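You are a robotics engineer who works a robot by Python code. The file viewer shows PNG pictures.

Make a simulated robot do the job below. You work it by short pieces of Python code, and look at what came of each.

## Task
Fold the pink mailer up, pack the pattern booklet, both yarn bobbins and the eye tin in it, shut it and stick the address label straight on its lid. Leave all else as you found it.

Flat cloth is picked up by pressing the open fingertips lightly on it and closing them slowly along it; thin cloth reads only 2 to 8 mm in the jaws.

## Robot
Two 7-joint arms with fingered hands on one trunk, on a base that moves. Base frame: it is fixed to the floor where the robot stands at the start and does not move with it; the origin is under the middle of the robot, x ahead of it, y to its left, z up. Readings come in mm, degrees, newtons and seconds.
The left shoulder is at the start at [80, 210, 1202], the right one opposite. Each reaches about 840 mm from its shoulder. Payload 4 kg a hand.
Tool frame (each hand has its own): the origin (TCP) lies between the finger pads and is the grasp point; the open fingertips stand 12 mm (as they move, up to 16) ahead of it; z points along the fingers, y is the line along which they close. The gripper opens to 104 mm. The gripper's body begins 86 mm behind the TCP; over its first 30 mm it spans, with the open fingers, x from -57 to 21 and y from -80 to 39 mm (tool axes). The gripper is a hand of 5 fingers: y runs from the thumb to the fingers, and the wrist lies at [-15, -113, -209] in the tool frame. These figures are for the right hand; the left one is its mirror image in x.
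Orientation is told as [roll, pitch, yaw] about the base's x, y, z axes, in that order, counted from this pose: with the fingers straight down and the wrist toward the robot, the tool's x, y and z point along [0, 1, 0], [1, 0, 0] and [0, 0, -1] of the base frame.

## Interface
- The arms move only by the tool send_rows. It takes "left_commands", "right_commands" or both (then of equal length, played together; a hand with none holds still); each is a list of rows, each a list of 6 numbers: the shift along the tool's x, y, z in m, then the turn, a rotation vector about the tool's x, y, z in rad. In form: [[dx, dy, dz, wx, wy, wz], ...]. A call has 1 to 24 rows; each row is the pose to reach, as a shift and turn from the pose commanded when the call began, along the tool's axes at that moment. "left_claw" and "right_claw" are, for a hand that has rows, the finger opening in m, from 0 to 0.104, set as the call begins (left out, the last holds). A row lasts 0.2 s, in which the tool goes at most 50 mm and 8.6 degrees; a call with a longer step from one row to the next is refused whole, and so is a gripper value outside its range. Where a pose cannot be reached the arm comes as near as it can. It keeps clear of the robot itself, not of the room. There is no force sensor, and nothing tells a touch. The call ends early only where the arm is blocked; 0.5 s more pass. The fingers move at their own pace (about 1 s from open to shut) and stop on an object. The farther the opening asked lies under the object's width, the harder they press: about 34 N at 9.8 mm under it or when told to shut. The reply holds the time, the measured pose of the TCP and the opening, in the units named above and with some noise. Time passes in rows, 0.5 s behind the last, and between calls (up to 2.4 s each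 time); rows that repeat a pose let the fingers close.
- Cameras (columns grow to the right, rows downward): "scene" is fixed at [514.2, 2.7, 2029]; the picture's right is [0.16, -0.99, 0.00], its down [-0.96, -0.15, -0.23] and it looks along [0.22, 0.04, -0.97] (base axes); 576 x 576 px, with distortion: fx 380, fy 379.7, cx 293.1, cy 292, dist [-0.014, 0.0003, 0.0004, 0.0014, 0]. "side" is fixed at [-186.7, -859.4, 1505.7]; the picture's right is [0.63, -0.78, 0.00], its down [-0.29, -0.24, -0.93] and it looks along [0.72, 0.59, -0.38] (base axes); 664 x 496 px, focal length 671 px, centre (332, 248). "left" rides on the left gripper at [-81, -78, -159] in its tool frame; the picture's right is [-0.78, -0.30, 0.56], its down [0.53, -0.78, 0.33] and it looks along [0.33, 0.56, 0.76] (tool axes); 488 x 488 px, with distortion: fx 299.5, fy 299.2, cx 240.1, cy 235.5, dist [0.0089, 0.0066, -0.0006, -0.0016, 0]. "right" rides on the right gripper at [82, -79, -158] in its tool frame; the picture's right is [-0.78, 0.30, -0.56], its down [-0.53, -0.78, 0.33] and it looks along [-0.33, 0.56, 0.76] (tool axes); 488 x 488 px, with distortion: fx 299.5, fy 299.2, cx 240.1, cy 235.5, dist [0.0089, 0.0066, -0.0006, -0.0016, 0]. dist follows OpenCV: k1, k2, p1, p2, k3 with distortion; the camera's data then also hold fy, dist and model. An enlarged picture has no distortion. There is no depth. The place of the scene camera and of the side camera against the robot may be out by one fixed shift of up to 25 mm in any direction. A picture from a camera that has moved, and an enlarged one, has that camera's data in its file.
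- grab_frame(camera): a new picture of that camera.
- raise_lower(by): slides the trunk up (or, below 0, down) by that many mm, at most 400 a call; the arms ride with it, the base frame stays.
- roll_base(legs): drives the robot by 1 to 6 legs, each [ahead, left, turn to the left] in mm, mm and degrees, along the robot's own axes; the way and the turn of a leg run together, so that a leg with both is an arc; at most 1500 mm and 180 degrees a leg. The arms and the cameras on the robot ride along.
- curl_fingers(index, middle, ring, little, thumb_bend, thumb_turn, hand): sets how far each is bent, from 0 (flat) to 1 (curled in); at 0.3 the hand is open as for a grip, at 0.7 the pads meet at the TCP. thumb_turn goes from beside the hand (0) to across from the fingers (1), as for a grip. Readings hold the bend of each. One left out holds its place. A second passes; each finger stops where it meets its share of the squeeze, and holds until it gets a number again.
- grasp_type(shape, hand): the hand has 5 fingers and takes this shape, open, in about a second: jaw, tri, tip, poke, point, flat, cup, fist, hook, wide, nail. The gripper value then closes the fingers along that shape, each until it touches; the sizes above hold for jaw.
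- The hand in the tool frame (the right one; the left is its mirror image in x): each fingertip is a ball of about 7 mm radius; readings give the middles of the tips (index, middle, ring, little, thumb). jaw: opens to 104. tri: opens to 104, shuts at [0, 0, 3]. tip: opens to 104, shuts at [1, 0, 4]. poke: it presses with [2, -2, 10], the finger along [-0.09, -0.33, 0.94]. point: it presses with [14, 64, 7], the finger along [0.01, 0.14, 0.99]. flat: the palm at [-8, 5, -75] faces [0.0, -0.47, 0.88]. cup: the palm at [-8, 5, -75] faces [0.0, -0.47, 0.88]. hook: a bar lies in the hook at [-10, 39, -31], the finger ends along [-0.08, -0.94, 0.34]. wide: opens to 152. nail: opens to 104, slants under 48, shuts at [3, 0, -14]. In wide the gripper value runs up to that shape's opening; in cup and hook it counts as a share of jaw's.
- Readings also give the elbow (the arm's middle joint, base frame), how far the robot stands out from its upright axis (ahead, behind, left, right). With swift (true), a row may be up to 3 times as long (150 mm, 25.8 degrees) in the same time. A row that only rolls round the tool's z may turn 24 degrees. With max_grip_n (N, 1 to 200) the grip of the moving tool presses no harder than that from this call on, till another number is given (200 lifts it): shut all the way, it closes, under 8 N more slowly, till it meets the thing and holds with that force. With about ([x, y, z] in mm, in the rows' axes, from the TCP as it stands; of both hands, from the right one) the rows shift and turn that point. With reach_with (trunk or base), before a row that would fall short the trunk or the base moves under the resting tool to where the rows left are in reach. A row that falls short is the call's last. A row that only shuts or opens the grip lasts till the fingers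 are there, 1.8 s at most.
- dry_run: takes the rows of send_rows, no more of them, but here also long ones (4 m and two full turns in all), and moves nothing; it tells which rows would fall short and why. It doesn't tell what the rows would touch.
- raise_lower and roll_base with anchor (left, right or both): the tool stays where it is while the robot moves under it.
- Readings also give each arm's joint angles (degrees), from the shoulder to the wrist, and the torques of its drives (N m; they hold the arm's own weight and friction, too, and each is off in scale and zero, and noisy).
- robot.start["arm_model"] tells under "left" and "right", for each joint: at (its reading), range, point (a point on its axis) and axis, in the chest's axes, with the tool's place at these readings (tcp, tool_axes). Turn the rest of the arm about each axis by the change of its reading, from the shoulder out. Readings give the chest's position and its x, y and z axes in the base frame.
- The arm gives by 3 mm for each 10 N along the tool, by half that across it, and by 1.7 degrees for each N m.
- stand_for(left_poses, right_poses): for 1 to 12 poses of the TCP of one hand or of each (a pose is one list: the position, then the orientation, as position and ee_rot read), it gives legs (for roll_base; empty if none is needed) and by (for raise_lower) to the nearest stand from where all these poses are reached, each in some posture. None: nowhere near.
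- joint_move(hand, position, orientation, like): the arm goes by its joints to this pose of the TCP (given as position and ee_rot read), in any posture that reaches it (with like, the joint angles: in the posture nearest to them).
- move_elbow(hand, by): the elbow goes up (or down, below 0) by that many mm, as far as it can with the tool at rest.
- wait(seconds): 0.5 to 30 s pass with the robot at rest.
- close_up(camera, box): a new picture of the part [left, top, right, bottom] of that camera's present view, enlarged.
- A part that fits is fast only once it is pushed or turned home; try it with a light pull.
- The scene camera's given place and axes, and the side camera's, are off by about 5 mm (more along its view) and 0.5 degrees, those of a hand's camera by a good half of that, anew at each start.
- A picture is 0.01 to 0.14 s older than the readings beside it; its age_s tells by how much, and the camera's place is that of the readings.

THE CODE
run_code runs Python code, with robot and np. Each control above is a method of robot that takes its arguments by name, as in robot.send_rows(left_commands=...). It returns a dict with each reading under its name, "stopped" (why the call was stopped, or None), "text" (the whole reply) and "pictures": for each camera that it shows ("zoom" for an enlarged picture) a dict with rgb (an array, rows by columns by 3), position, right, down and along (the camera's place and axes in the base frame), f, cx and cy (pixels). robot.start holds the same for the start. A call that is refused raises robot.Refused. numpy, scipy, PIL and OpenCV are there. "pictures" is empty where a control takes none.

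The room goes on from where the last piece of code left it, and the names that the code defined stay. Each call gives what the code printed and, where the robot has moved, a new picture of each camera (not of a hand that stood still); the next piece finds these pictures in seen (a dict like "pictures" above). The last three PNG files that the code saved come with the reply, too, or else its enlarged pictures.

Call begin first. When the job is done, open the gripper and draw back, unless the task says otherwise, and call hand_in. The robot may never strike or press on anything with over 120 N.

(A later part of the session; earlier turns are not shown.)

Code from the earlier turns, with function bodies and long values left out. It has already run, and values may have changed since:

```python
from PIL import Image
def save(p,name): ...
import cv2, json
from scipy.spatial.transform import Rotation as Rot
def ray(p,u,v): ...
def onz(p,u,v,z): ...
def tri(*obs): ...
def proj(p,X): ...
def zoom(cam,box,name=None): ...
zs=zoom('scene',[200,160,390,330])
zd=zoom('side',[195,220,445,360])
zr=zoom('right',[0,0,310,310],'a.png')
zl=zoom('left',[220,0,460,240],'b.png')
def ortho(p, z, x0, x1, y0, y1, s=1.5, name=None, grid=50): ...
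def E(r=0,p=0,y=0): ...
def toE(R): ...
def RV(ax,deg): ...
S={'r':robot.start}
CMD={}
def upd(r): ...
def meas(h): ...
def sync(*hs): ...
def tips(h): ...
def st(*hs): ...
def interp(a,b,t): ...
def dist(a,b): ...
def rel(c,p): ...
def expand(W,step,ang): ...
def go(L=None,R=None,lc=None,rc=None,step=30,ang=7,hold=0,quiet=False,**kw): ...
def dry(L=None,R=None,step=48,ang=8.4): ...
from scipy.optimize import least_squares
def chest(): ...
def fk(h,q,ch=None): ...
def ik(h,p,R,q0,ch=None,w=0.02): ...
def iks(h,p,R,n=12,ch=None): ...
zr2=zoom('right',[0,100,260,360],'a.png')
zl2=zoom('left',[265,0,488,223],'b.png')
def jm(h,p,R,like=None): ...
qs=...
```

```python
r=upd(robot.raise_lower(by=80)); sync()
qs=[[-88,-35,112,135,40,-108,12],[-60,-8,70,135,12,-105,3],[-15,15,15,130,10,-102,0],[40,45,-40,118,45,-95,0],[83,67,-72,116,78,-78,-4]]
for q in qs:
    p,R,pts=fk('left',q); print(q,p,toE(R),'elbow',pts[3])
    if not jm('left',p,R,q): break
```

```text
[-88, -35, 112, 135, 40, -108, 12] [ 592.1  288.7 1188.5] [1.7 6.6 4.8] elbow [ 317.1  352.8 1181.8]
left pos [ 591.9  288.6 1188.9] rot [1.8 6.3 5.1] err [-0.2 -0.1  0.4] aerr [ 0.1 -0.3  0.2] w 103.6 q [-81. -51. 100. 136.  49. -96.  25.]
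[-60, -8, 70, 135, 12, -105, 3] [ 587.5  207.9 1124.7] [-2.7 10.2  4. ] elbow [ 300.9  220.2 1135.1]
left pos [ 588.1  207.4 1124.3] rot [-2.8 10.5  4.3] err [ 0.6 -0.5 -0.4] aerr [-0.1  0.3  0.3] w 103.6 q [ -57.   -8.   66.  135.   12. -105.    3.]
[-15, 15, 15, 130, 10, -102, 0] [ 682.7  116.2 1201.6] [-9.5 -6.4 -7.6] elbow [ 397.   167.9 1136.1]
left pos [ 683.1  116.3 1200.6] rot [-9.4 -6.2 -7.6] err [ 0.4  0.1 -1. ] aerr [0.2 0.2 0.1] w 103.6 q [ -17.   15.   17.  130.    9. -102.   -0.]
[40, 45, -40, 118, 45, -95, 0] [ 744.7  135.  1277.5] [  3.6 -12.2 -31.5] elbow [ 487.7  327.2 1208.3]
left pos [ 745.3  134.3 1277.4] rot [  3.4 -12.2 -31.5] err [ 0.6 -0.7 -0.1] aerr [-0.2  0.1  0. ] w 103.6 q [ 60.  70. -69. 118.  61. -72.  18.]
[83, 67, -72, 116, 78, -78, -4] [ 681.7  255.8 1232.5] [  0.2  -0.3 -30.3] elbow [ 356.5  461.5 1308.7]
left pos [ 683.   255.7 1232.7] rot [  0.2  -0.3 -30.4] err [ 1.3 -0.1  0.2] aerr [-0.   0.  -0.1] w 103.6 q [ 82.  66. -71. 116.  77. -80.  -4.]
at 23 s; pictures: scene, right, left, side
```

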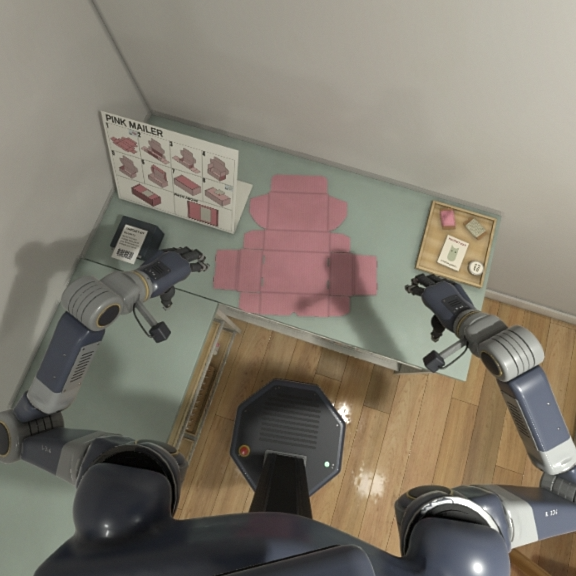

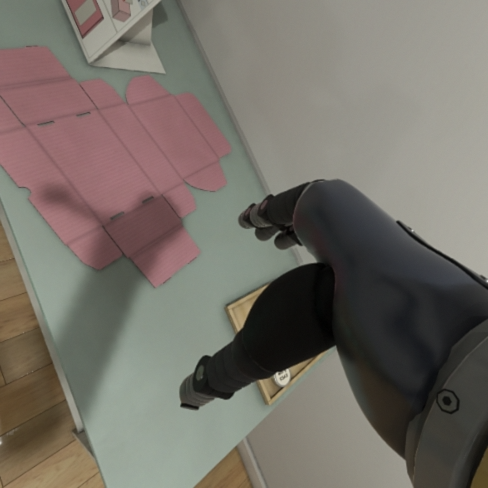

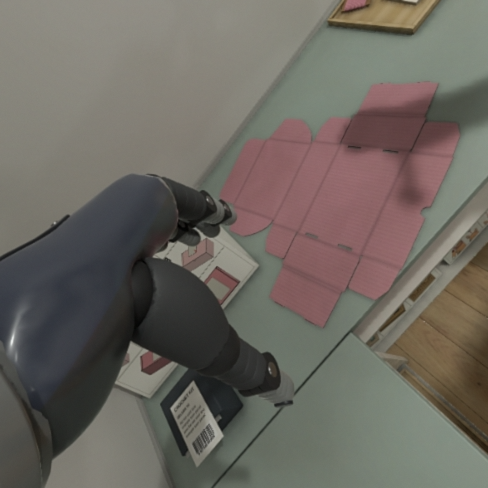

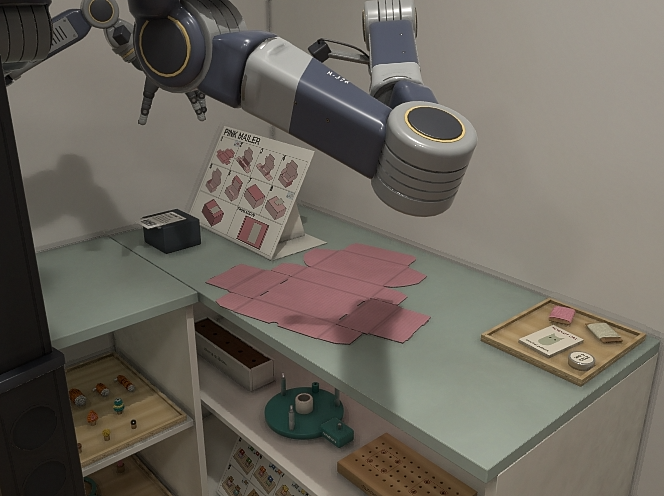

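```python
FT={}
for b in (0,.1,.2,.3,.4,.5,.6,.7,.8,.9,1.):
    r=upd(robot.curl_fingers(hand='right',index=b,middle=b,ring=b,little=b,thumb_bend=0,thumb_turn=0))
    FT[b]=np.array(r['right_fingertips']); print(b,r['right_bend'],r['right_fingertips'])
upd(robot.curl_fingers(hand='right',index=0,middle=0,ring=0,little=0))
TT={}
for t in (0,.5,.97):
  for b in (0,.3,.5,.7,1.):
    r=upd(robot.curl_fingers(hand='right',thumb_bend=b,thumb_turn=t)); TT[t,b]=r['right_fingertips'][4]; print(t,b,r['right_bend'][4:],TT[t,b])
for s in ('poke','point','tip','tri','hook','wide','flat','nail'):
    r=upd(robot.grasp_type(shape=s,hand='right')); print(s,r['right_bend'],r['right_fingertips'],r['right_grip_width'])
```

```text
0 [0.14, 0.02, 0.0, 0.11, 0.06, 0.6] [[9.9, 78.6, -8.3], [-11.4, 104.4, -18.1], [-33.3, 98.4, -24.0], [-50.8, 69.4, -27.5], [62.4, -76.3, -25.3]]
0.1 [0.1, 0.1, 0.1, 0.09, 0.1, 0.12] [[9.7, 86.2, -13.7], [-10.8, 92.9, -6.4], [-31.7, 86.8, -13.6], [-49.8, 70.6, -30.1], [104.3, -51.2, -73.9]]
0.2 [0.2, 0.2, 0.2, 0.19, 0.0, 0.02] [[8.6, 73.5, -4.1], [-10.6, 77.5, 0.8], [-29.1, 73.9, -5.6], [-47.4, 65.4, -25.7], [107.6, -47.0, -89.9]]
0.3 [0.3, 0.3, 0.3, 0.29, 0.0, 0.02] [[6.1, 58.9, 3.5], [-10.9, 58.9, 4.0], [-27.8, 60.4, 0.8], [-43.6, 56.7, -19.0], [107.6, -47.0, -89.9]]
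0.4 [0.4, 0.4, 0.4, 0.41, 0.0, 0.02] [[5.8, 45.5, 4.1], [-10.6, 47.0, 3.9], [-27.5, 47.0, 0.6], [-42.7, 45.5, -14.2], [107.6, -47.0, -89.9]]
0.5 [0.5, 0.5, 0.5, 0.43, 0.0, 0.02] [[5.9, 32.6, 3.8], [-10.7, 32.9, 4.4], [-27.7, 34.1, -0.6], [-45.0, 43.2, -12.7], [107.6, -47.0, -89.9]]
0.6 [0.6, 0.6, 0.6, 0.46, 0.0, 0.02] [[6.2, 20.2, 4.1], [-10.7, 20.2, 3.8], [-27.6, 21.0, 0.8], [-46.9, 39.3, -10.4], [107.6, -47.0, -89.9]]
0.7 [0.69, 0.7, 0.7, 0.55, 0.0, 0.02] [[5.7, 7.0, 4.3], [-11.1, 7.0, 4.2], [-28.0, 7.2, 0.2], [-44.6, 24.2, -9.4], [107.6, -47.0, -89.9]]
0.8 [0.78, 0.8, 0.8, 0.61, 0.0, 0.02] [[4.7, -8.5, -8.9], [-10.1, -10.3, -16.0], [-24.1, -10.6, -19.7], [-40.7, 16.3, -8.7], [107.6, -47.0, -89.9]]
0.9 [0.87, 0.9, 0.9, 0.67, 0.0, 0.02] [[4.2, -17.4, -31.5], [-8.9, -13.6, -38.6], [-23.7, -17.5, -42.7], [-40.2, 8.0, -10.1], [107.6, -47.0, -89.9]]
1.0 [0.98, 1.0, 1.0, 0.72, 0.0, 0.02] [[4.6, -8.6, -53.8], [-9.3, -7.5, -57.4], [-24.7, -8.5, -63.5], [-39.9, -0.8, -12.1], [107.6, -47.0, -89.9]]
0 0 [0.0, 0.02] [107.6, -47.0, -89.9]
0 0.3 [0.29, 0.01] [107.6, -28.5, -80.0]
0 0.5 [0.4, 0.1] [101.5, -6.0, -71.3]
0 0.7 [0.33, 0.12] [93.4, 14.8, -63.6]
0 1.0 [1.0, 0.19] [41.1, 42.5, -50.8]
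0.5 0 [0.04, 0.42] [76.3, -70.3, -33.7]
0.5 0.3 [0.32, 0.54] [71.1, -56.3, -21.0]
0.5 0.5 [0.1, 0.46] [69.8, -44.1, -16.7]
0.5 0.7 [0.06, 0.47] [61.6, -13.4, -11.0]
0.5 1.0 [0.98, 0.25] [35.8, 33.4, -34.1]
0.97 0 [0.05, 0.56] [61.5, -74.6, -23.1]
0.97 0.3 [0.31, 0.96] [4.9, -60.6, 2.2]
0.97 0.5 [0.32, 1.0] [2.7, -44.6, 3.3]
0.97 0.7 [0.2, 1.0] [3.0, -13.9, 5.3]
0.97 1.0 [0.77, 0.79] [8.3, 18.0, -4.7]
poke [0.68, 0.92, 0.92, 0.93, 1.0, 0.95] [[1.7, 4.7, 3.8], [-8.7, -3.1, -44.6], [-25.0, -7.6, -49.3], [-38.9, -8.4, -57.2], [10.2, -1.5, -40.2]] 0.2
point [0.26, 0.97, 0.97, 0.97, 1.0, 0.58] [[13.9, 66.8, -1.9], [-9.2, -7.9, -51.6], [-24.5, -9.8, -59.0], [-36.2, -10.5, -62.8], [17.7, 34.2, -28.5]] 0.2
tip [0.3, 0.93, 0.95, 0.96, 0.32, 0.97] [[-0.4, 58.9, 1.9], [-9.0, -5.4, -47.4], [-25.4, -7.3, -55.9], [-35.8, -8.8, -61.6], [0.4, -56.9, 3.3]] 99.9
tri [0.31, 0.33, 0.95, 0.96, 0.33, 0.97] [[9.5, 58.7, 3.0], [-8.8, 55.1, 4.0], [-25.0, -7.1, -55.2], [-36.3, -9.9, -60.6], [0.7, -59.5, 1.9]] 95.7
hook [0.57, 0.49, 0.56, 0.65, 0.34, 0.16] [[8.4, 34.9, -15.3], [-10.4, 39.8, -8.2], [-27.6, 32.8, -14.2], [-47.4, 23.1, -29.4], [48.0, 49.5, -42.3]] 40.0
wide [0.15, 0.17, 0.16, 0.03, 0.0, 0.78] [[5.8, 81.9, -14.6], [-11.0, 80.8, -12.5], [-27.7, 79.6, -14.1], [-45.8, 73.9, -33.8], [6.7, -79.5, -9.5]] 127.3
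flat [0.0, 0.0, 0.03, 0.01, 0.34, 0.15] [[11.3, 95.4, -24.4], [-11.6, 105.6, -20.0], [-32.0, 94.5, -21.8], [-53.8, 75.1, -33.2], [50.5, 50.1, -45.2]] 0.0
nail [0.3, 0.92, 0.93, 0.93, 0.33, 0.93] [[1.2, 57.8, 1.6], [-9.0, -3.1, -45.2], [-26.3, -7.2, -51.8], [-38.2, -8.6, -56.1], [9.2, -54.4, 3.0]] 98.9
at 65 s; pictures: scene, right, side
```

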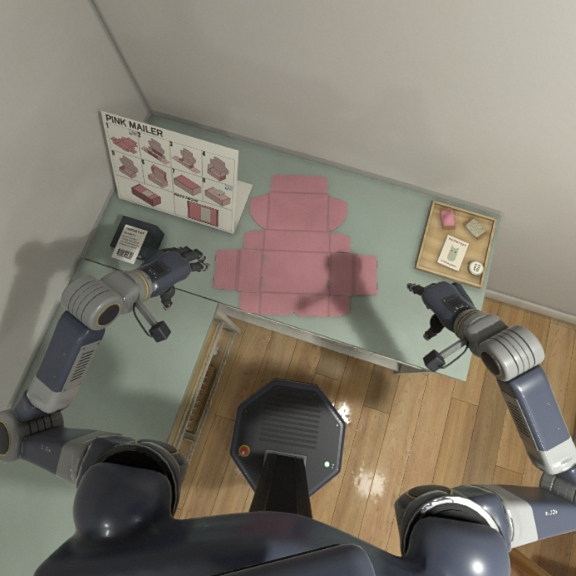

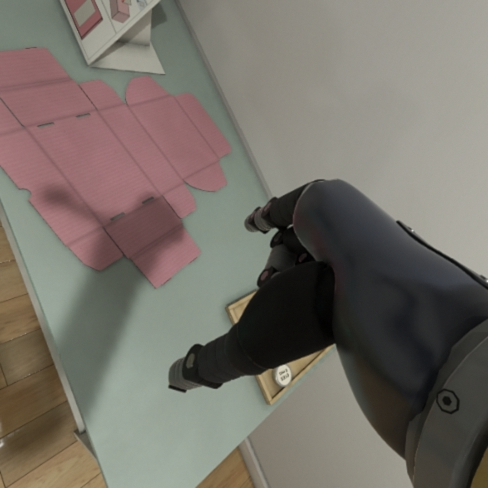

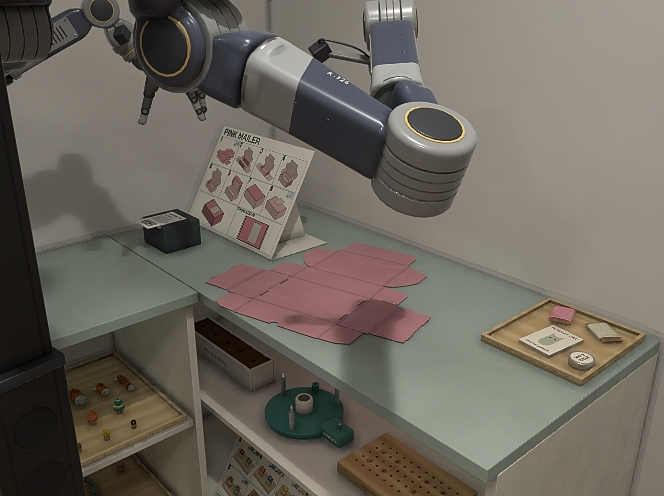

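```python
r=upd(robot.raise_lower(by=-130)); sync()
go(R=([830,0,1000],E(0,0,10)),rc=60)
ims=[]
def grab(cam): return robot.grab_frame(camera=cam)['pictures'][cam]
def zat(cam,X,half,name=None):
    p=grab(cam); u,v=proj(p,X); H,W=p['rgb'].shape[:2]
    hw=half*W/H
    u=np.clip(u,hw,W-hw); v=np.clip(v,half,H-half)
    return zoom(cam,[u-hw,v-half,u+hw,v+half],name)
for w in (60,40,20,0):
    go(rc=w,hold=2,quiet=True); print(w,S['r']['right_fingertips'],S['r']['right_grip_width'])
    ims.append(zat('left',[830,0,1040],85)['rgb'])
Image.fromarray(np.vstack([np.hstack(ims[:2]),np.hstack(ims[2:])])).save('a.png')
zat('side',[830,0,1040],70,'b.png');
```

```text
right pos [830.    0.2 999.3] rot [-0.3  0.1  9.9] err [ 0.   0.2 -0.7] aerr [-0.3  0.  -0.1] w 60.4 q [ 13.  67. -81.  80.  35. -73.  58.]
60 [[0.3, 36.3, -4.5], [-9.0, -2.9, -46.6], [-25.2, -7.2, -54.2], [-36.6, -8.2, -61.9], [-0.2, -37.7, -6.0]] 60.4
40 [[1.1, 26.8, -13.9], [-9.5, -4.3, -47.0], [-25.2, -7.2, -54.2], [-36.6, -8.2, -61.9], [0.5, -27.8, -15.0]] 41.5
20 [[2.4, 16.4, -14.0], [-9.5, -4.3, -47.0], [-25.2, -7.2, -54.2], [-37.0, -7.7, -62.3], [2.3, -16.6, -15.2]] 20.2
0 [[5.0, 2.6, -14.1], [-9.6, -3.9, -50.6], [-25.6, -7.4, -58.5], [-35.9, -7.9, -66.0], [1.5, -6.3, -15.9]] 0.2
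at 76 s; pictures: scene, right, left, side, a.png, b.png
```

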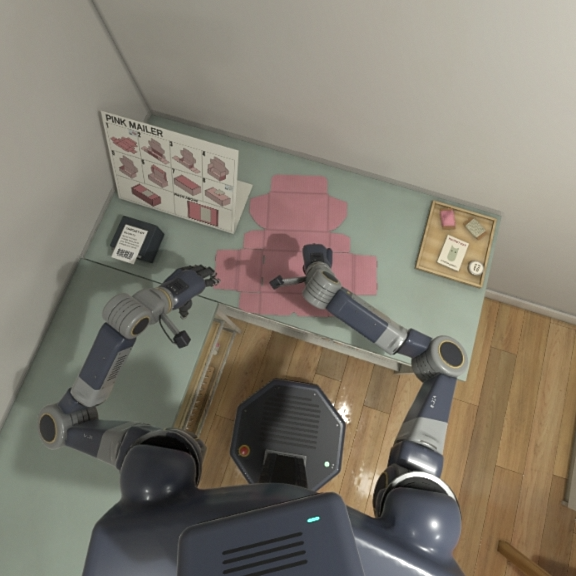

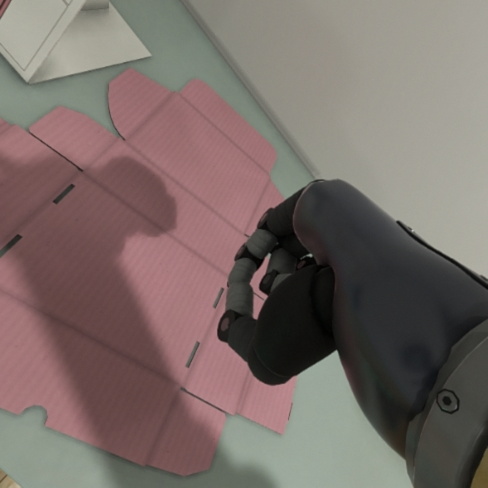

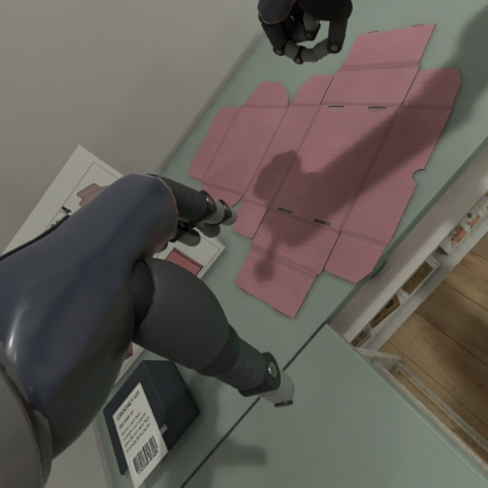

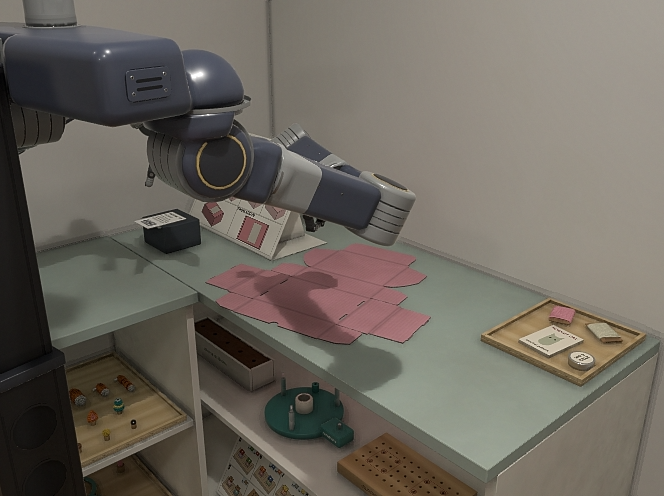

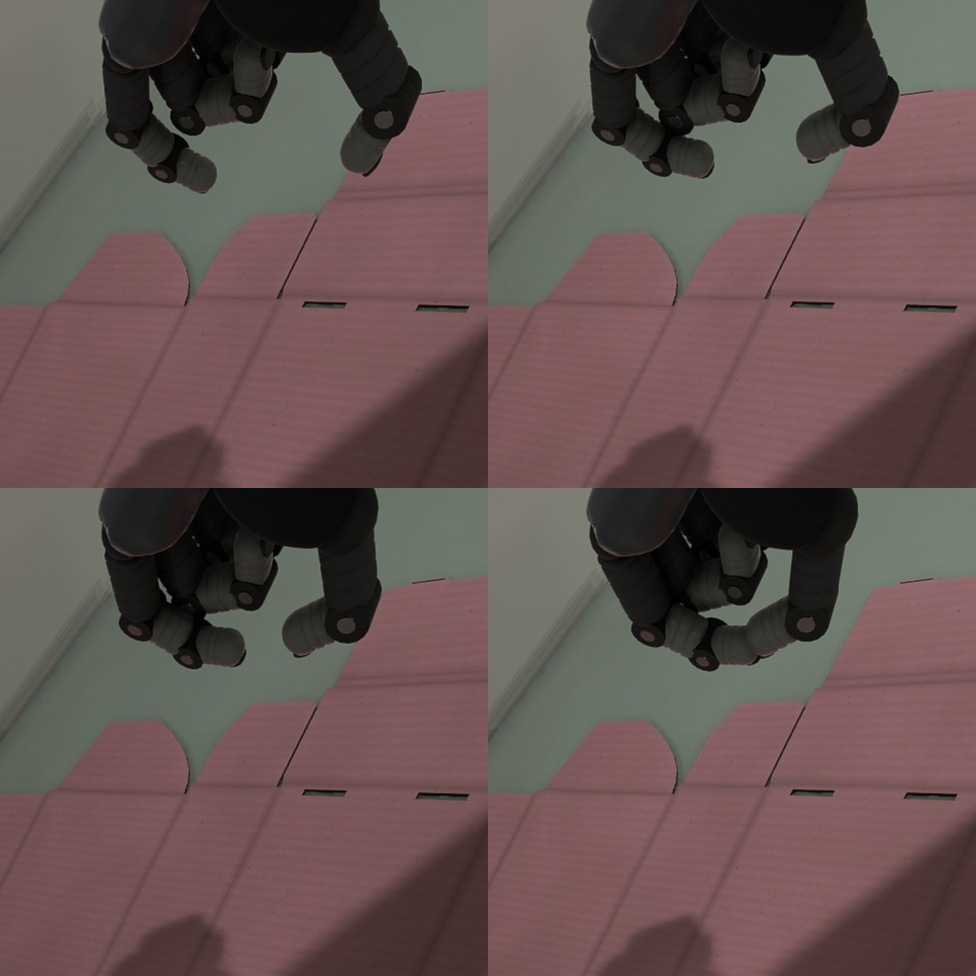

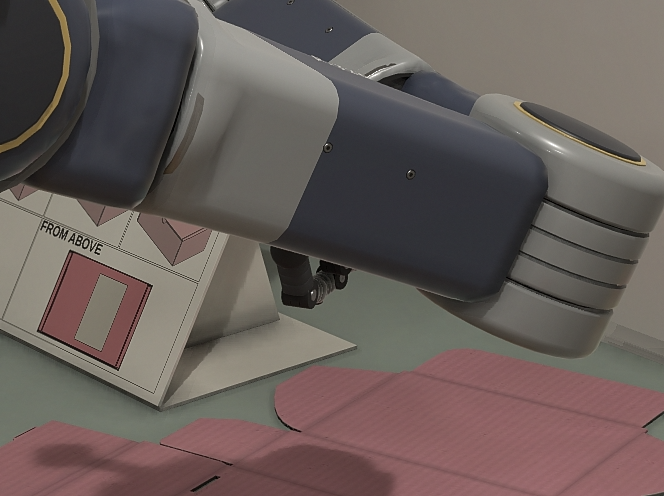

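```python
go(R=([700,-250,1020],E(0,0,30)),rc=104)
SH=np.array([-5.,-8,10])
def fix(p):
    q=dict(p); q['position']=np.array(p['position'])+SH; return q
def rect(p,O,U,V,u0,u1,v0,v1,s=3,name=None,grid=20):
    H=int((v1-v0)*s);W=int((u1-u0)*s)
    us=u0+(np.arange(W)+.5)/s; vs=v1-(np.arange(H)+.5)/s
    Vv,Uu=np.meshgrid(vs,us,indexing='ij')
    P=(O+Uu[...,None]*U+Vv[...,None]*V).reshape(-1,3)
    uv=proj(p,P).reshape(2,H,W).astype(np.float32)
    im=cv2.remap(p['rgb'],uv[0],uv[1],cv2.INTER_CUBIC)
    if grid:
        for v in np.arange(np.ceil(v0/grid)*grid,v1,grid):
            r=int((v1-v)*s); cv2.putText(im,str(int(v)),(2,r+4),0,.4,(255,255,0),1)
            for u in np.arange(np.ceil(u0/grid)*grid,u1,grid): cv2.circle(im,(int((u-u0)*s),r),1,(255,255,0),-1)
        for u in np.arange(np.ceil(u0/grid)*grid,u1,grid):
            cv2.putText(im,str(int(u)),(int((u-u0)*s)-12,12),0,.4,(255,255,0),1)
    if name: Image.fromarray(im).save(name)
    return im
sl=np.array([onz(fix(zs),*a,830.5) for a in [(193,333),(189,399),(389,340),(388,407)]]); print(sl)
BO=sl.mean(0); d=(sl[2]+sl[3]-sl[0]-sl[1]); d/=np.linalg.norm(d); BU=d; BV=np.cross([0,0,1],BU); print(BO,np.degrees(np.arctan2(BV[1],BV[0])))
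z1=fix(zoom('scene',[288,226,384,322])); z2=fix(zoom('scene',[270,165,366,261]))
rect(z1,BO,BU,BV,0,290,-160,160,3.3,'a.png'); rect(z2,BO,BU,BV,-20,200,60,370,3.3,'b.png');
zoom('side',[330,270,440,352],'c.png');
```

```text
right pos [ 700.8 -250.3 1019.2] rot [-0.2 -0.4 29.9] err [ 0.8 -0.3 -0.8] aerr [ 0.  -0.4 -0.1] w 97.4 q [ 79.  68. -94. 115.  64. -59.   6.]
[[878.3 154.1 830.5]
 [803.7 145.1 830.5]
 [904.7 -60.2 830.5]
 [829.2 -69.6 830.5]]
[854.   42.4 830.5] 6.890646657785153
at 80 s; pictures: scene, right, side, a.png, b.png, c.png
```

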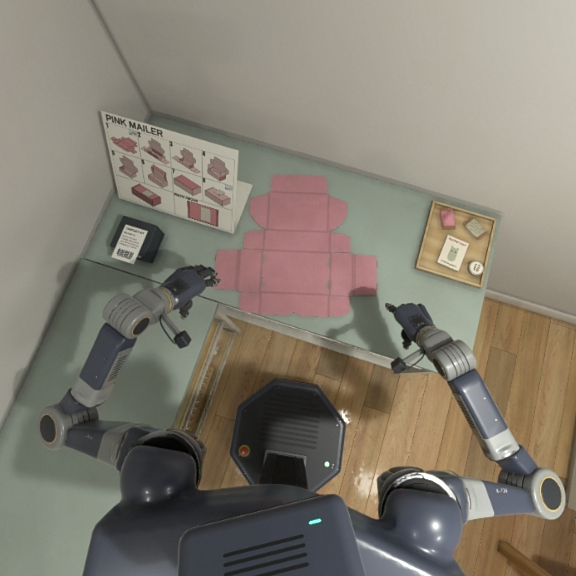

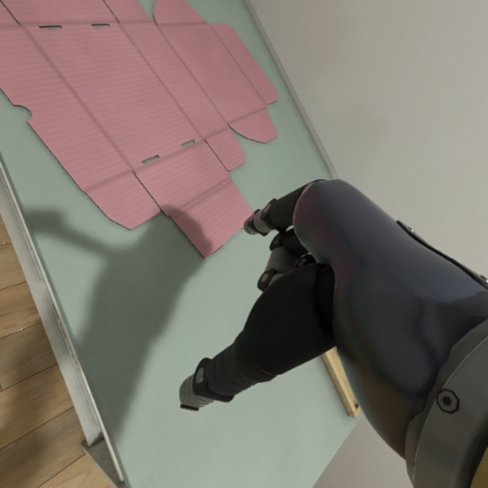

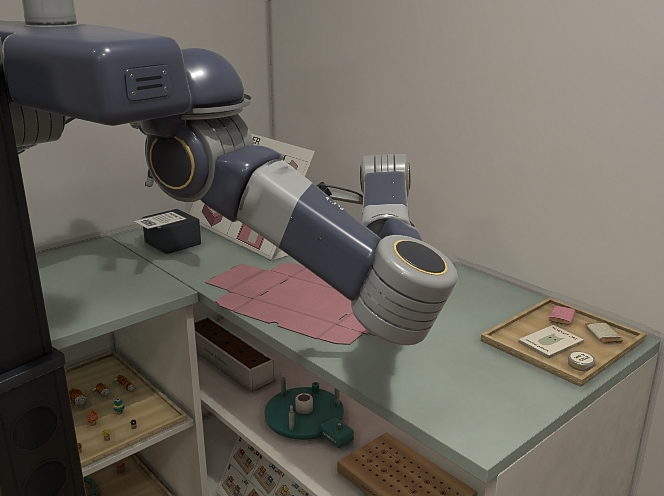

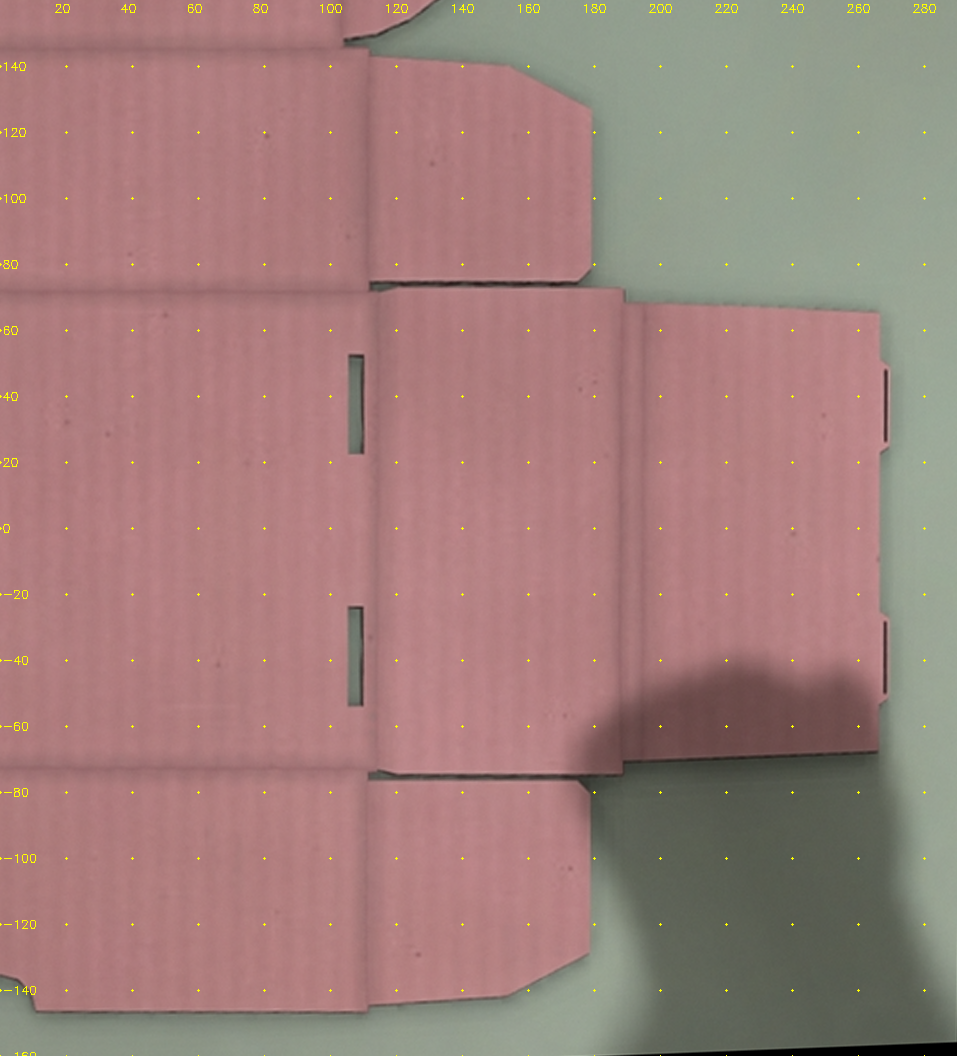

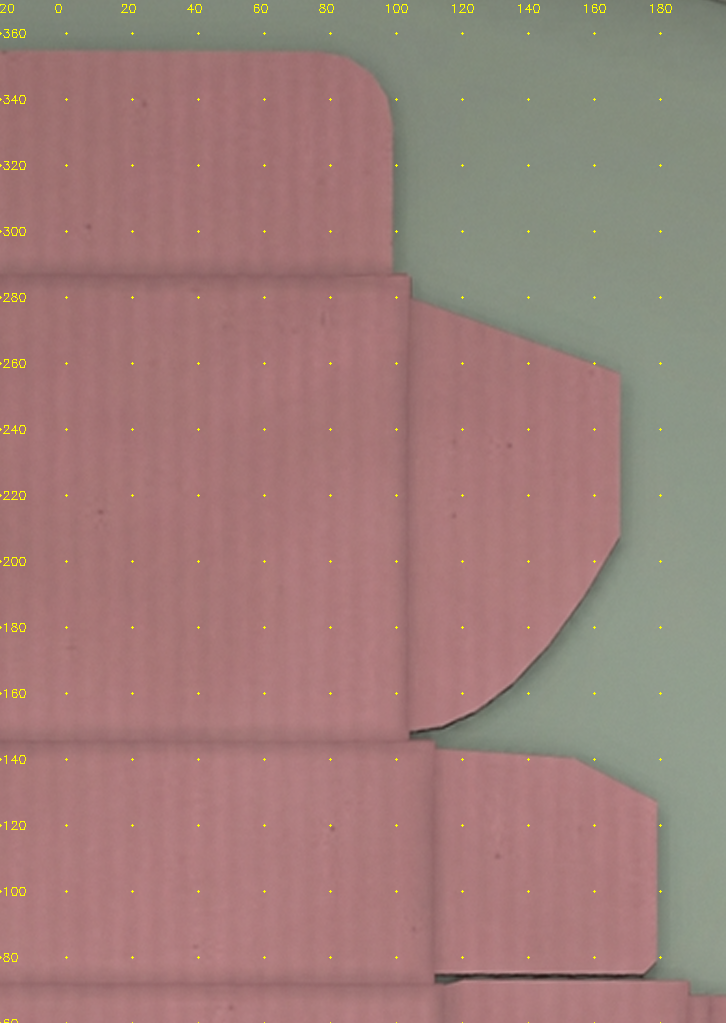

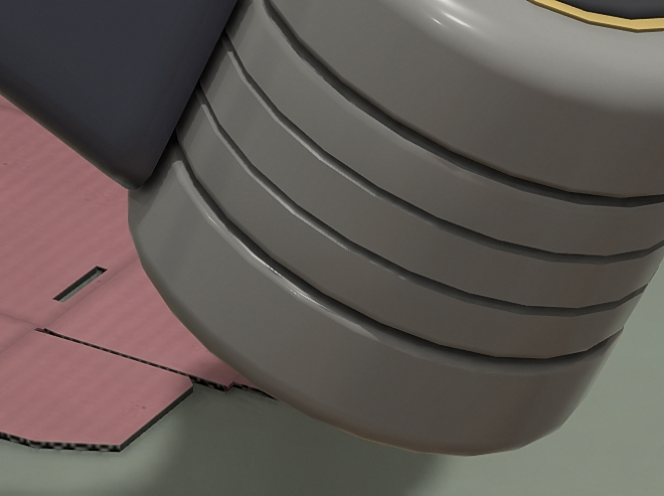

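```python
def jac(h):
    q=np.array(S['r'][h+'_joint angles'],float); p,R,_=fk(h,q); J=np.zeros((6,7))
    for i in range(7):
        d=q.copy(); d[i]+=.01; p2,R2,_=fk(h,d)
        J[:3,i]=(p2-p)/1000/np.radians(.01); J[3:,i]=Rot.from_matrix(R2@R.T).as_rotvec()/np.radians(.01)
    return J
def tq(h): return np.array(S['r'][h+'_joint torques'])
def force(h,t0): return -np.linalg.lstsq(jac(h)[:3].T,tq(h)-t0,rcond=None)[0]
go(R=[([740,-280,900],E(0,0,20)),([740,-280,842],E(0,0,20))],rc=36)
go(R=([740,-280,836],E(0,0,20))); t0=tq('right')
for z in np.arange(834,812,-2.):
    go(R=([740,-280,z],E(0,0,20)),quiet=True)
    p=meas('right')[0]; f=force('right',t0); print(z,p,f,np.array(S['r']['right_fingertips'])[[0,4]].ravel())
    if p[2]-z>2.2 or f[2]>8: break
zat('right',[740,-280,830],70,'a.png');
```

```text
right pos [ 740.6 -281.8  841.2] rot [-0.1  0.1 19.8] err [ 0.6 -1.8 -0.8] aerr [-0.1  0.1 -0.2] w 35.8 q [  78.   50. -107.   88.   46.  -39.    4.]
right pos [ 739.6 -281.   833.8] rot [-0.2  0.1 19.8] err [-0.4 -1.  -2.2] aerr [-0.2  0.  -0.2] w 35.8 q [  78.   49. -108.   88.   45.  -38.    4.]
834.0 [ 741.4 -281.2  833.6] [-0.7  0.3  0.8] [  2.8  24.9 -13.4   1.5 -26.5 -15.6]
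832.0 [ 740.6 -282.4  831.2] [-1.7 -0.1  1.3] [  2.8  24.9 -13.4   1.5 -26.5 -15.6]
830.0 [ 739.2 -282.4  830.5] [-1.9 -0.2  1.9] [  2.8  24.9 -13.4   1.5 -26.5 -15.6]
828.0 [ 741.5 -281.2  827.8] [-0.5  0.3  0.5] [  2.8  24.9 -13.4   1.5 -26.5 -15.6]
826.0 [ 741.1 -282.4  825.7] [-0.9 -0.2  1.4] [  2.8  24.9 -13.4   1.5 -26.5 -15.6]
824.0 [ 741.5 -280.8  822.3] [-0.1  0.6  0.2] [  2.8  24.9 -13.4   1.5 -26.5 -15.6]
822.0 [ 741.8 -282.1  821.8] [ 0.8 -0.1 -0.7] [  2.8  24.9 -13.4   1.5 -26.5 -15.6]
820.0 [ 741.1 -281.   820.3] [-1.8 -0.1  1.1] [  2.8  24.9 -13.4   1.5 -26.5 -15.6]
818.0 [ 740.7 -281.3  817.5] [-0.3  0.3  0.6] [  2.8  24.9 -13.4   1.5 -26.5 -15.6]
816.0 [ 740.2 -282.   815.1] [-1.3 -0.3  0.9] [  2.8  24.9 -13.4   1.5 -26.5 -15.6]
814.0 [ 740.2 -281.   813.9] [-0.  -0.2  1. ] [  2.8  24.9 -13.4   1.5 -26.5 -15.6]
at 91 s; pictures: scene, right, side, a.png
```

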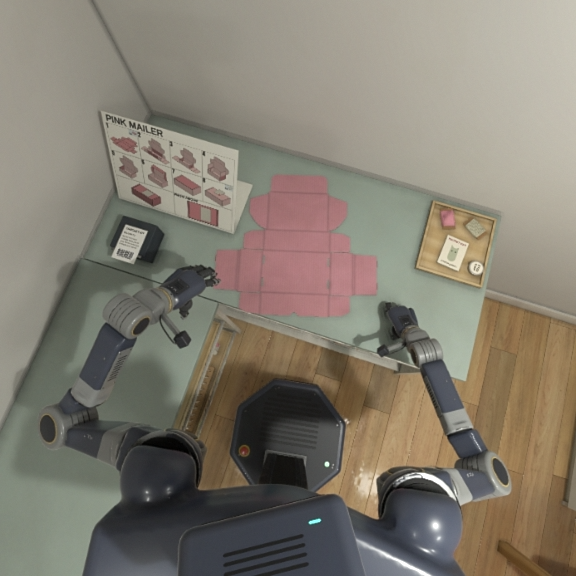

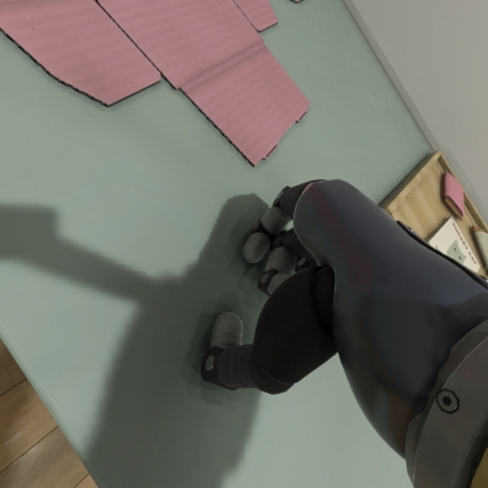

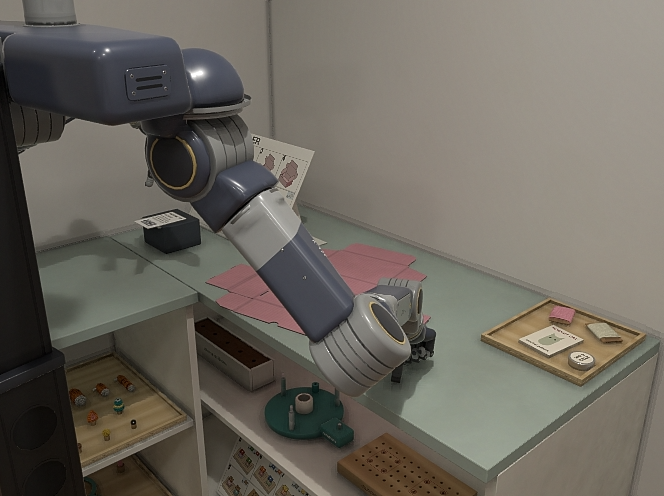

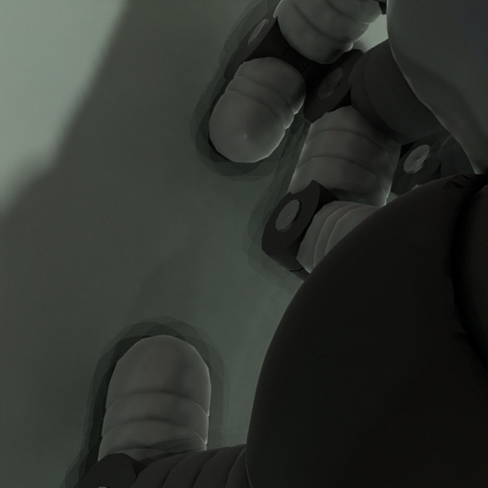

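```python
for z in np.arange(812.5,796,-1.5):
    go(R=([740,-280,z],E(0,0,20)),quiet=True)
    p=meas('right')[0]; f=force('right',t0); print(z,p,f,np.array(S['r']['right_fingertips'])[[0,4]].ravel())
    if p[2]-z>2.2 or f[2]>8: break
```

```text
812.5 [ 740.2 -281.   813.7] [-1.5 -0.3  4.2] [  2.8  24.9 -13.4   1.5 -26.5 -15.6]
811.0 [ 740.7 -280.7  813.5] [-0.9 -0.1  6.6] [  2.8  24.9 -13.4   1.5 -26.5 -15.6]
at 92 s; pictures: scene, side
```

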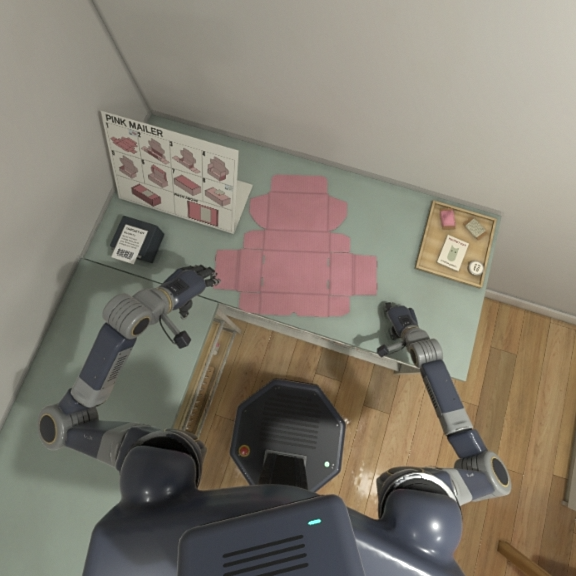

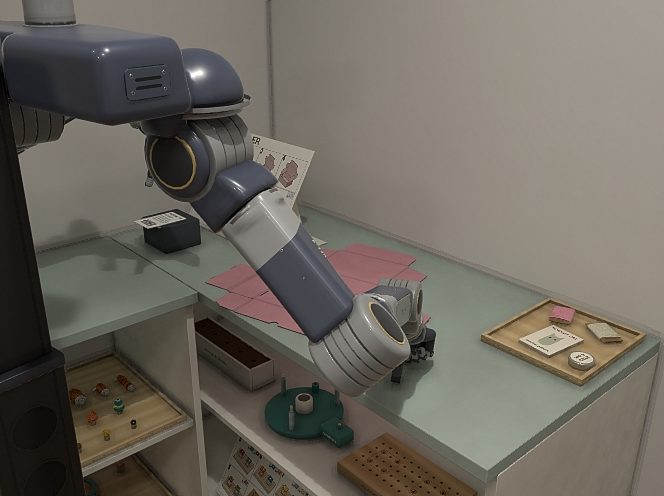

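```python
TZ=819.7
go(R=([740,-280,900],E(0,0,20)))
upd(robot.grasp_type(shape='jaw',hand='right'))
VIEWS=[]
def addview(h):
    p=grab(h); VIEWS.append((h,p,meas(h)))
for p,R in [([760,-230,900],E(0,0,10)),([860,-200,900],E(0,0,40)),([800,-100,920],E(0,10,-15)),([900,-120,950],E(0,15,60)),([720,-120,1000],E(0,10,0))]:
    go(R=(p,R),hold=1); addview('right')
go(R=([700,-280,1000],E(0,0,30)))
for p,R in [([740,260,920],E(0,0,-10)),([830,250,920],E(0,0,-40)),([780,150,920],E(0,10,15)),([880,150,950],E(0,15,-60)),([700,180,1000],E(0,10,0))]:
    go(L=(p,R),hold=1); addview('left')
go(L=([660,330,1000],E(0,0,-30)))
VIEWS.append(('scene',zoom('scene',[200,160,390,330]),None)); VIEWS.append(('side',zd,None))
Image.fromarray(np.vstack([np.hstack([cv2.resize(v[1]['rgb'],(300,300)) for v in VIEWS[i:i+5]]) for i in (0,5)])).save('a.png')
```

```text
right pos [ 741.4 -280.   900. ] rot [-0.2  0.1 19.8] err [1.4 0.  0. ] aerr [-0.2  0.  -0.2] w 34.9 q [  78.   55. -103.   97.   48.  -47.    8.]
right pos [ 760.3 -230.6  900.1] rot [0.  0.1 9.6] err [ 0.3 -0.6  0.1] aerr [-0.   0.1 -0.4] w 103.7 q [ 68.  46. -97.  98.  29. -56.  28.]
right pos [ 859.9 -201.8  901.3] rot [-0.5  0.  40. ] err [-0.1 -1.8  1.3] aerr [-0.4 -0.3  0. ] w 103.7 q [ 43.  61. -88.  66.  75. -44. -22.]
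right pos [ 800.5 -101.6  919.1] rot [ -0.3   9.9 -15. ] err [ 0.5 -1.6 -0.9] aerr [-0.3 -0.   0.1] w 103.7 q [ 24.  57. -85.  80.  31. -80.  72.]
right pos [ 900.1 -122.4  948.3] rot [-0.2 15.  59.9] err [ 0.1 -2.4 -1.7] aerr [-0.1 -0.2 -0. ] w 103.7 q [ 13.  71. -72.  37.  79. -68. -41.]
right pos [ 720.3 -119.6  998.9] rot [-0.1  9.8  0. ] err [ 0.3  0.4 -1.1] aerr [-0.1 -0.2  0. ] w 103.7 q [ 38.  63. -87. 107.  40. -89.  64.]
right pos [ 699.4 -281.2 1000.2] rot [-0.3 -0.3 30. ] err [-0.6 -1.2  0.2] aerr [-0.1 -0.4 -0. ] w 103.7 q [ 84.  67. -96. 112.  68. -55.  -2.]
left pos [739.3 259.  918. ] rot [  0.    0.  -10.1] err [-0.7 -1.  -2. ] aerr [ 0.   0.  -0.1] w 103.6 q [ 82.  43. -93. 101.  38. -59.   8.]
left pos [830.  250.1 919.1] rot [  0.1   0.1 -39.8] err [ 0.   0.1 -0.9] aerr [0.1 0.  0.2] w 103.6 q [ 57.  57. -81.  70.  76. -55. -36.]
left pos [781.1 149.8 918.9] rot [ 0.1 10.1 15.2] err [ 1.1 -0.2 -1.1] aerr [0.1 0.1 0.2] w 103.6 q [ 43.  49. -83.  90.  26. -81.  58.]
left pos [881.9 150.8 949. ] rot [  0.1  14.9 -59.8] err [ 1.9  0.8 -1. ] aerr [-0.  -0.1  0.2] w 103.6 q [ 25.  68. -72.  47.  77. -71. -44.]
left pos [701.8 180.  998.9] rot [-0.1  9.7  0.3] err [ 1.8  0.  -1.1] aerr [-0.1 -0.3  0.3] w 103.6 q [ 62.  54. -86. 114.  38. -88.  44.]
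left pos [ 661.3  329.2 1000.3] rot [  0.   -0.1 -29.9] err [ 1.3 -0.8  0.3] aerr [-0.  -0.1  0.1] w 103.6 q [100.  58. -88. 107.  77. -67. -28.]
at 121 s; pictures: scene, right, left, side, a.png
```

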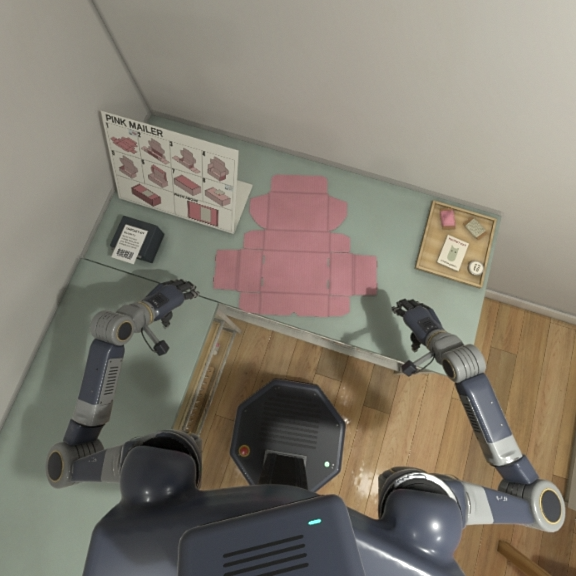

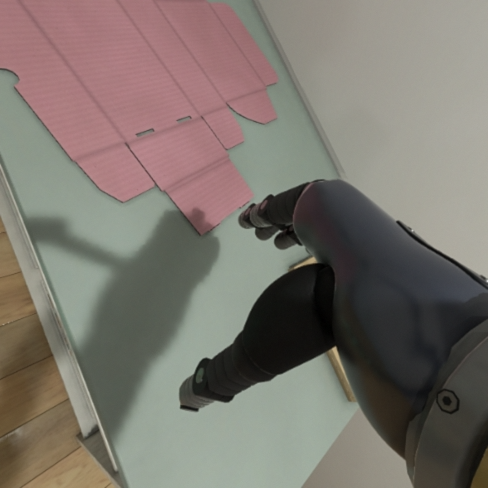

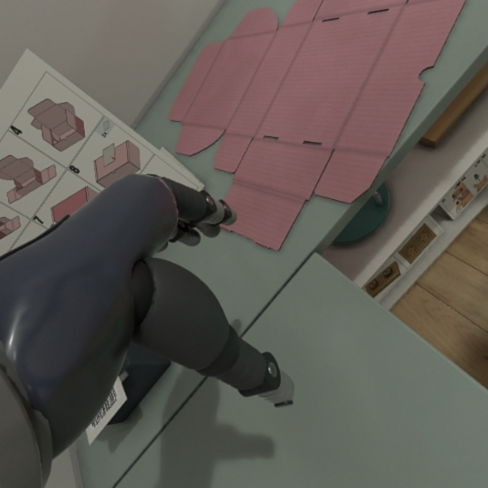

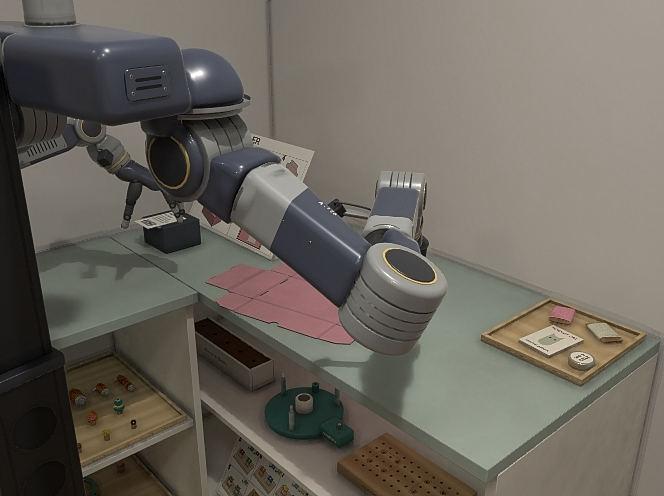

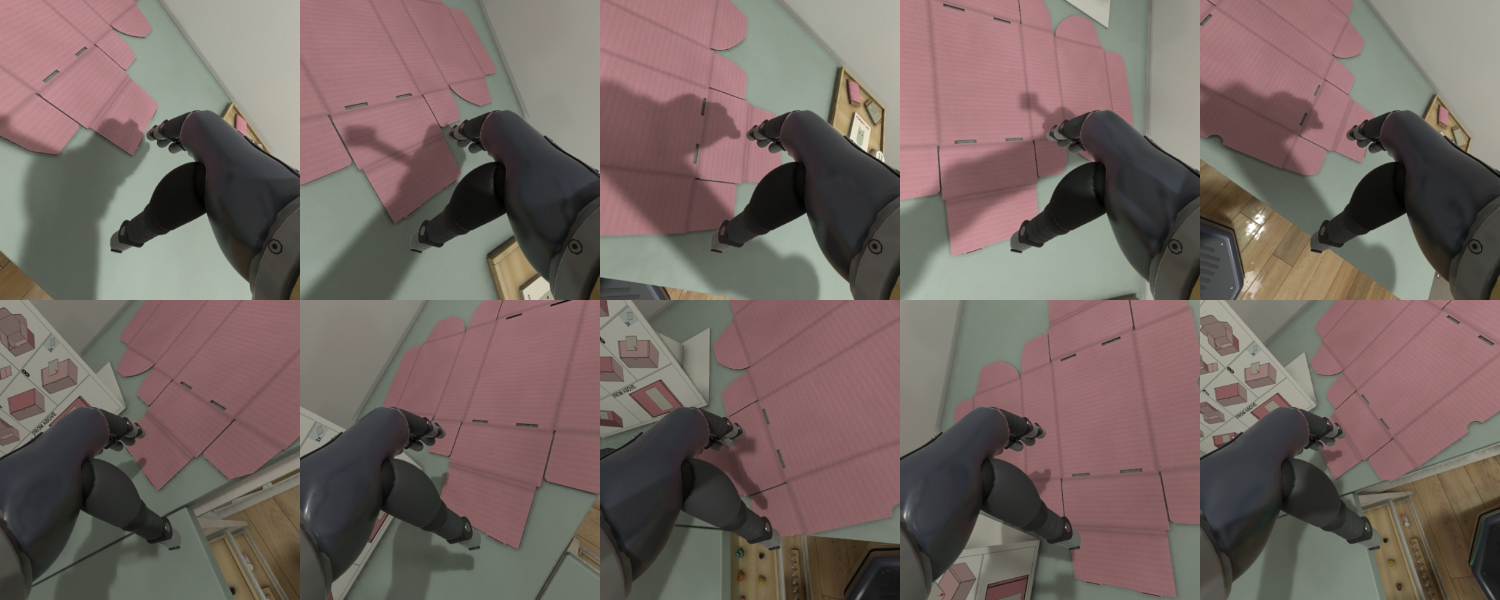

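```python
from scipy.ndimage import map_coordinates, gaussian_filter
SEG=[((14,-146.8),(110,-146.8)),((114,-144.3),(152,-142)),((156,-140.5),(177,-129.5)),((179,-126),(179,-82)),((197,-70.3),(264,-67.5)),((266.5,-65),(266.5,-55)),((266.5,-22),(266.5,20)),((266.5,53),(266.5,63)),((264,65.5),(197,68.2)),((179,82),(179,125)),((177,128),(157,139)),((152,140.3),(135,141.7)),((168,209),(168,255)),((166,258),(106,279)),((99,290),(99,330)),((78,354.5),(0,354.5)),
     ((105.5,25),(105.5,50)),((110.2,50),(110.2,25)),((105.5,-51),(105.5,-26)),((110.2,-26),(110.2,-51))]
MP=[];MN=[]
for a,b in SEG:
    a=np.array(a,float);b=np.array(b,float);L=np.linalg.norm(b-a);t=(b-a)/L;n=np.array([t[1],-t[0]])
    for s in np.linspace(0,1,max(2,int(L/7))):
        P=a+(b-a)*s
        for m in (1,-1): MP.append(P*[m,1]);MN.append(n*[m,1])
MP=np.array(MP);MN=np.array(MN); ISSLOT=(abs(MP[:,0])<111)&(abs(MP[:,1])<60)
CAL={k:np.zeros(6) for k in ('left','right','scene','side')}
def cal(cam,p,c=None):
    c=CAL[cam] if c is None else c
    A=np.array([p['right'],p['down'],p['along']],float).T
    q=dict(p); q['position']=np.array(p['position'])+A@c[:3]; B=A@Rot.from_rotvec(np.radians(c[3:])).as_matrix()
    q['right'],q['down'],q['along']=B.T; return q
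def bw(b,P,z):
    c,s=np.cos(np.radians(b[2])),np.sin(np.radians(b[2])); k=b[3] if len(b)>3 else 1
    P=np.atleast_2d(P)*k
    return np.c_[b[0]+P[:,1]*c+P[:,0]*s,b[1]+P[:,1]*s-P[:,0]*c,np.broadcast_to(z,len(P))]
def pinkness(rgb):
    f=rgb.astype(float); return gaussian_filter((f[...,0]-f[...,1])/(gaussian_filter(f.sum(2),3)+30),0.6)
def edges(p,pk,b,rng,z=822.6):
    uv=proj(p,bw(b,MP,z)).T; n=proj(p,bw(b,MP+MN,z)).T-uv
    t=proj(p,bw(b,MP+MN[:,::-1]*[1,-1],z)).T-uv; t/=np.linalg.norm(t,axis=1)[:,None]; nn=t[:,::-1]*[1,-1]; nn*=np.sign((nn*n).sum(1))[:,None]
    ss=np.arange(-rng,rng+.1,.25); out=[]; H,W=pk.shape
    for i in range(len(MP)):
        if ISSLOT[i] and rng>4: continue
        q=uv[i]+ss[:,None]*nn[i]
        if q.min()<2 or q[:,0].max()>W-3 or q[:,1].max()>H-3: continue
        v=map_coordinates(pk,[q[:,1],q[:,0]],order=1)
        if v[0]<.09 or v.min()>.03: continue
        j=np.argmax(v<v[0]*.5)
        col=p['rgb'][int(q[-1,1]),int(q[-1,0])].astype(float)
        if not ISSLOT[i] and rng>4 and col[1]<col[0]*1.03: continue
        s=ss[j-1]+.25*(v[j-1]-v[0]*.5)/(v[j-1]-v[j]); out.append((i,*(uv[i]+s*nn[i]),*nn[i]))
    return np.array(out)
PK=[pinkness(v[1]['rgb']) for v in VIEWS]
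B=np.array([860,43,6.9,1.]); cams=['left','right','scene','side']
for c in ('scene','side'):
    p=[v[1] for v in VIEWS if v[0]==c][0]; A=np.array([p['right'],p['down'],p['along']]); CAL[c][:3]=A@np.array([1,-7,2.])
for rng in (12,8,6,3.5,3):
    ED=[edges(cal(v[0],v[1]),pk,B,rng) for v,pk in zip(VIEWS,PK)]
    def f(x):
        o=[]
        for v,e in zip(VIEWS,ED):
            if len(e)==0: continue
            k=cams.index(v[0]); p=cal(v[0],v[1],x[4+6*k:10+6*k])
            o.append(((proj(p,bw(x[:4],MP[e[:,0].astype(int)],822.6)).T-e[:,1:3])*e[:,3:5]).sum(1))
        return np.r_[np.concatenate(o),x[4:16]/np.tile([3,3,3,.3,.3,.3],2)*3,x[16:]/np.tile([15,15,15,.5,.5,.5],2)*3]
    s=least_squares(f,np.r_[B,np.concatenate([CAL[c] for c in cams])],loss='soft_l1')
    B=s.x[:4]
    for k,c in enumerate(cams): CAL[c]=s.x[4+6*k:10+6*k]
    print(rng,[len(e) for e in ED],np.median(abs(s.fun)).round(2),B.round(3).tolist())
for c in cams: print(c,CAL[c].round(2).tolist())
```

```text
12 [55, 64, 48, 68, 75, 59, 73, 28, 59, 61, 178, 156] 0.26 [860.953, 41.159, 6.307, 0.99]
8 [61, 85, 53, 74, 76, 71, 84, 37, 69, 72, 183, 165] 0.24 [860.888, 41.191, 6.316, 0.989]
6 [64, 90, 53, 79, 76, 74, 80, 42, 70, 77, 183, 168] 0.23 [860.913, 41.196, 6.311, 0.99]
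3.5 [78, 102, 72, 106, 90, 90, 92, 59, 90, 106, 218, 192] 0.25 [860.818, 41.275, 6.304, 0.991]
3 [77, 102, 70, 103, 90, 90, 92, 59, 91, 105, 218, 193] 0.24 [860.856, 41.26, 6.317, 0.991]
left [0.92, 2.36, 1.48, -0.16, 0.09, -0.18]
right [4.55, -0.6, -0.6, -0.13, 0.12, 0.0]
scene [3.3, -0.22, 8.73, 0.04, 0.26, 0.41]
side [3.94, 2.65, 12.23, 0.06, 0.18, -0.03]
at 121 s; pictures: none, as the robot has not moved
```

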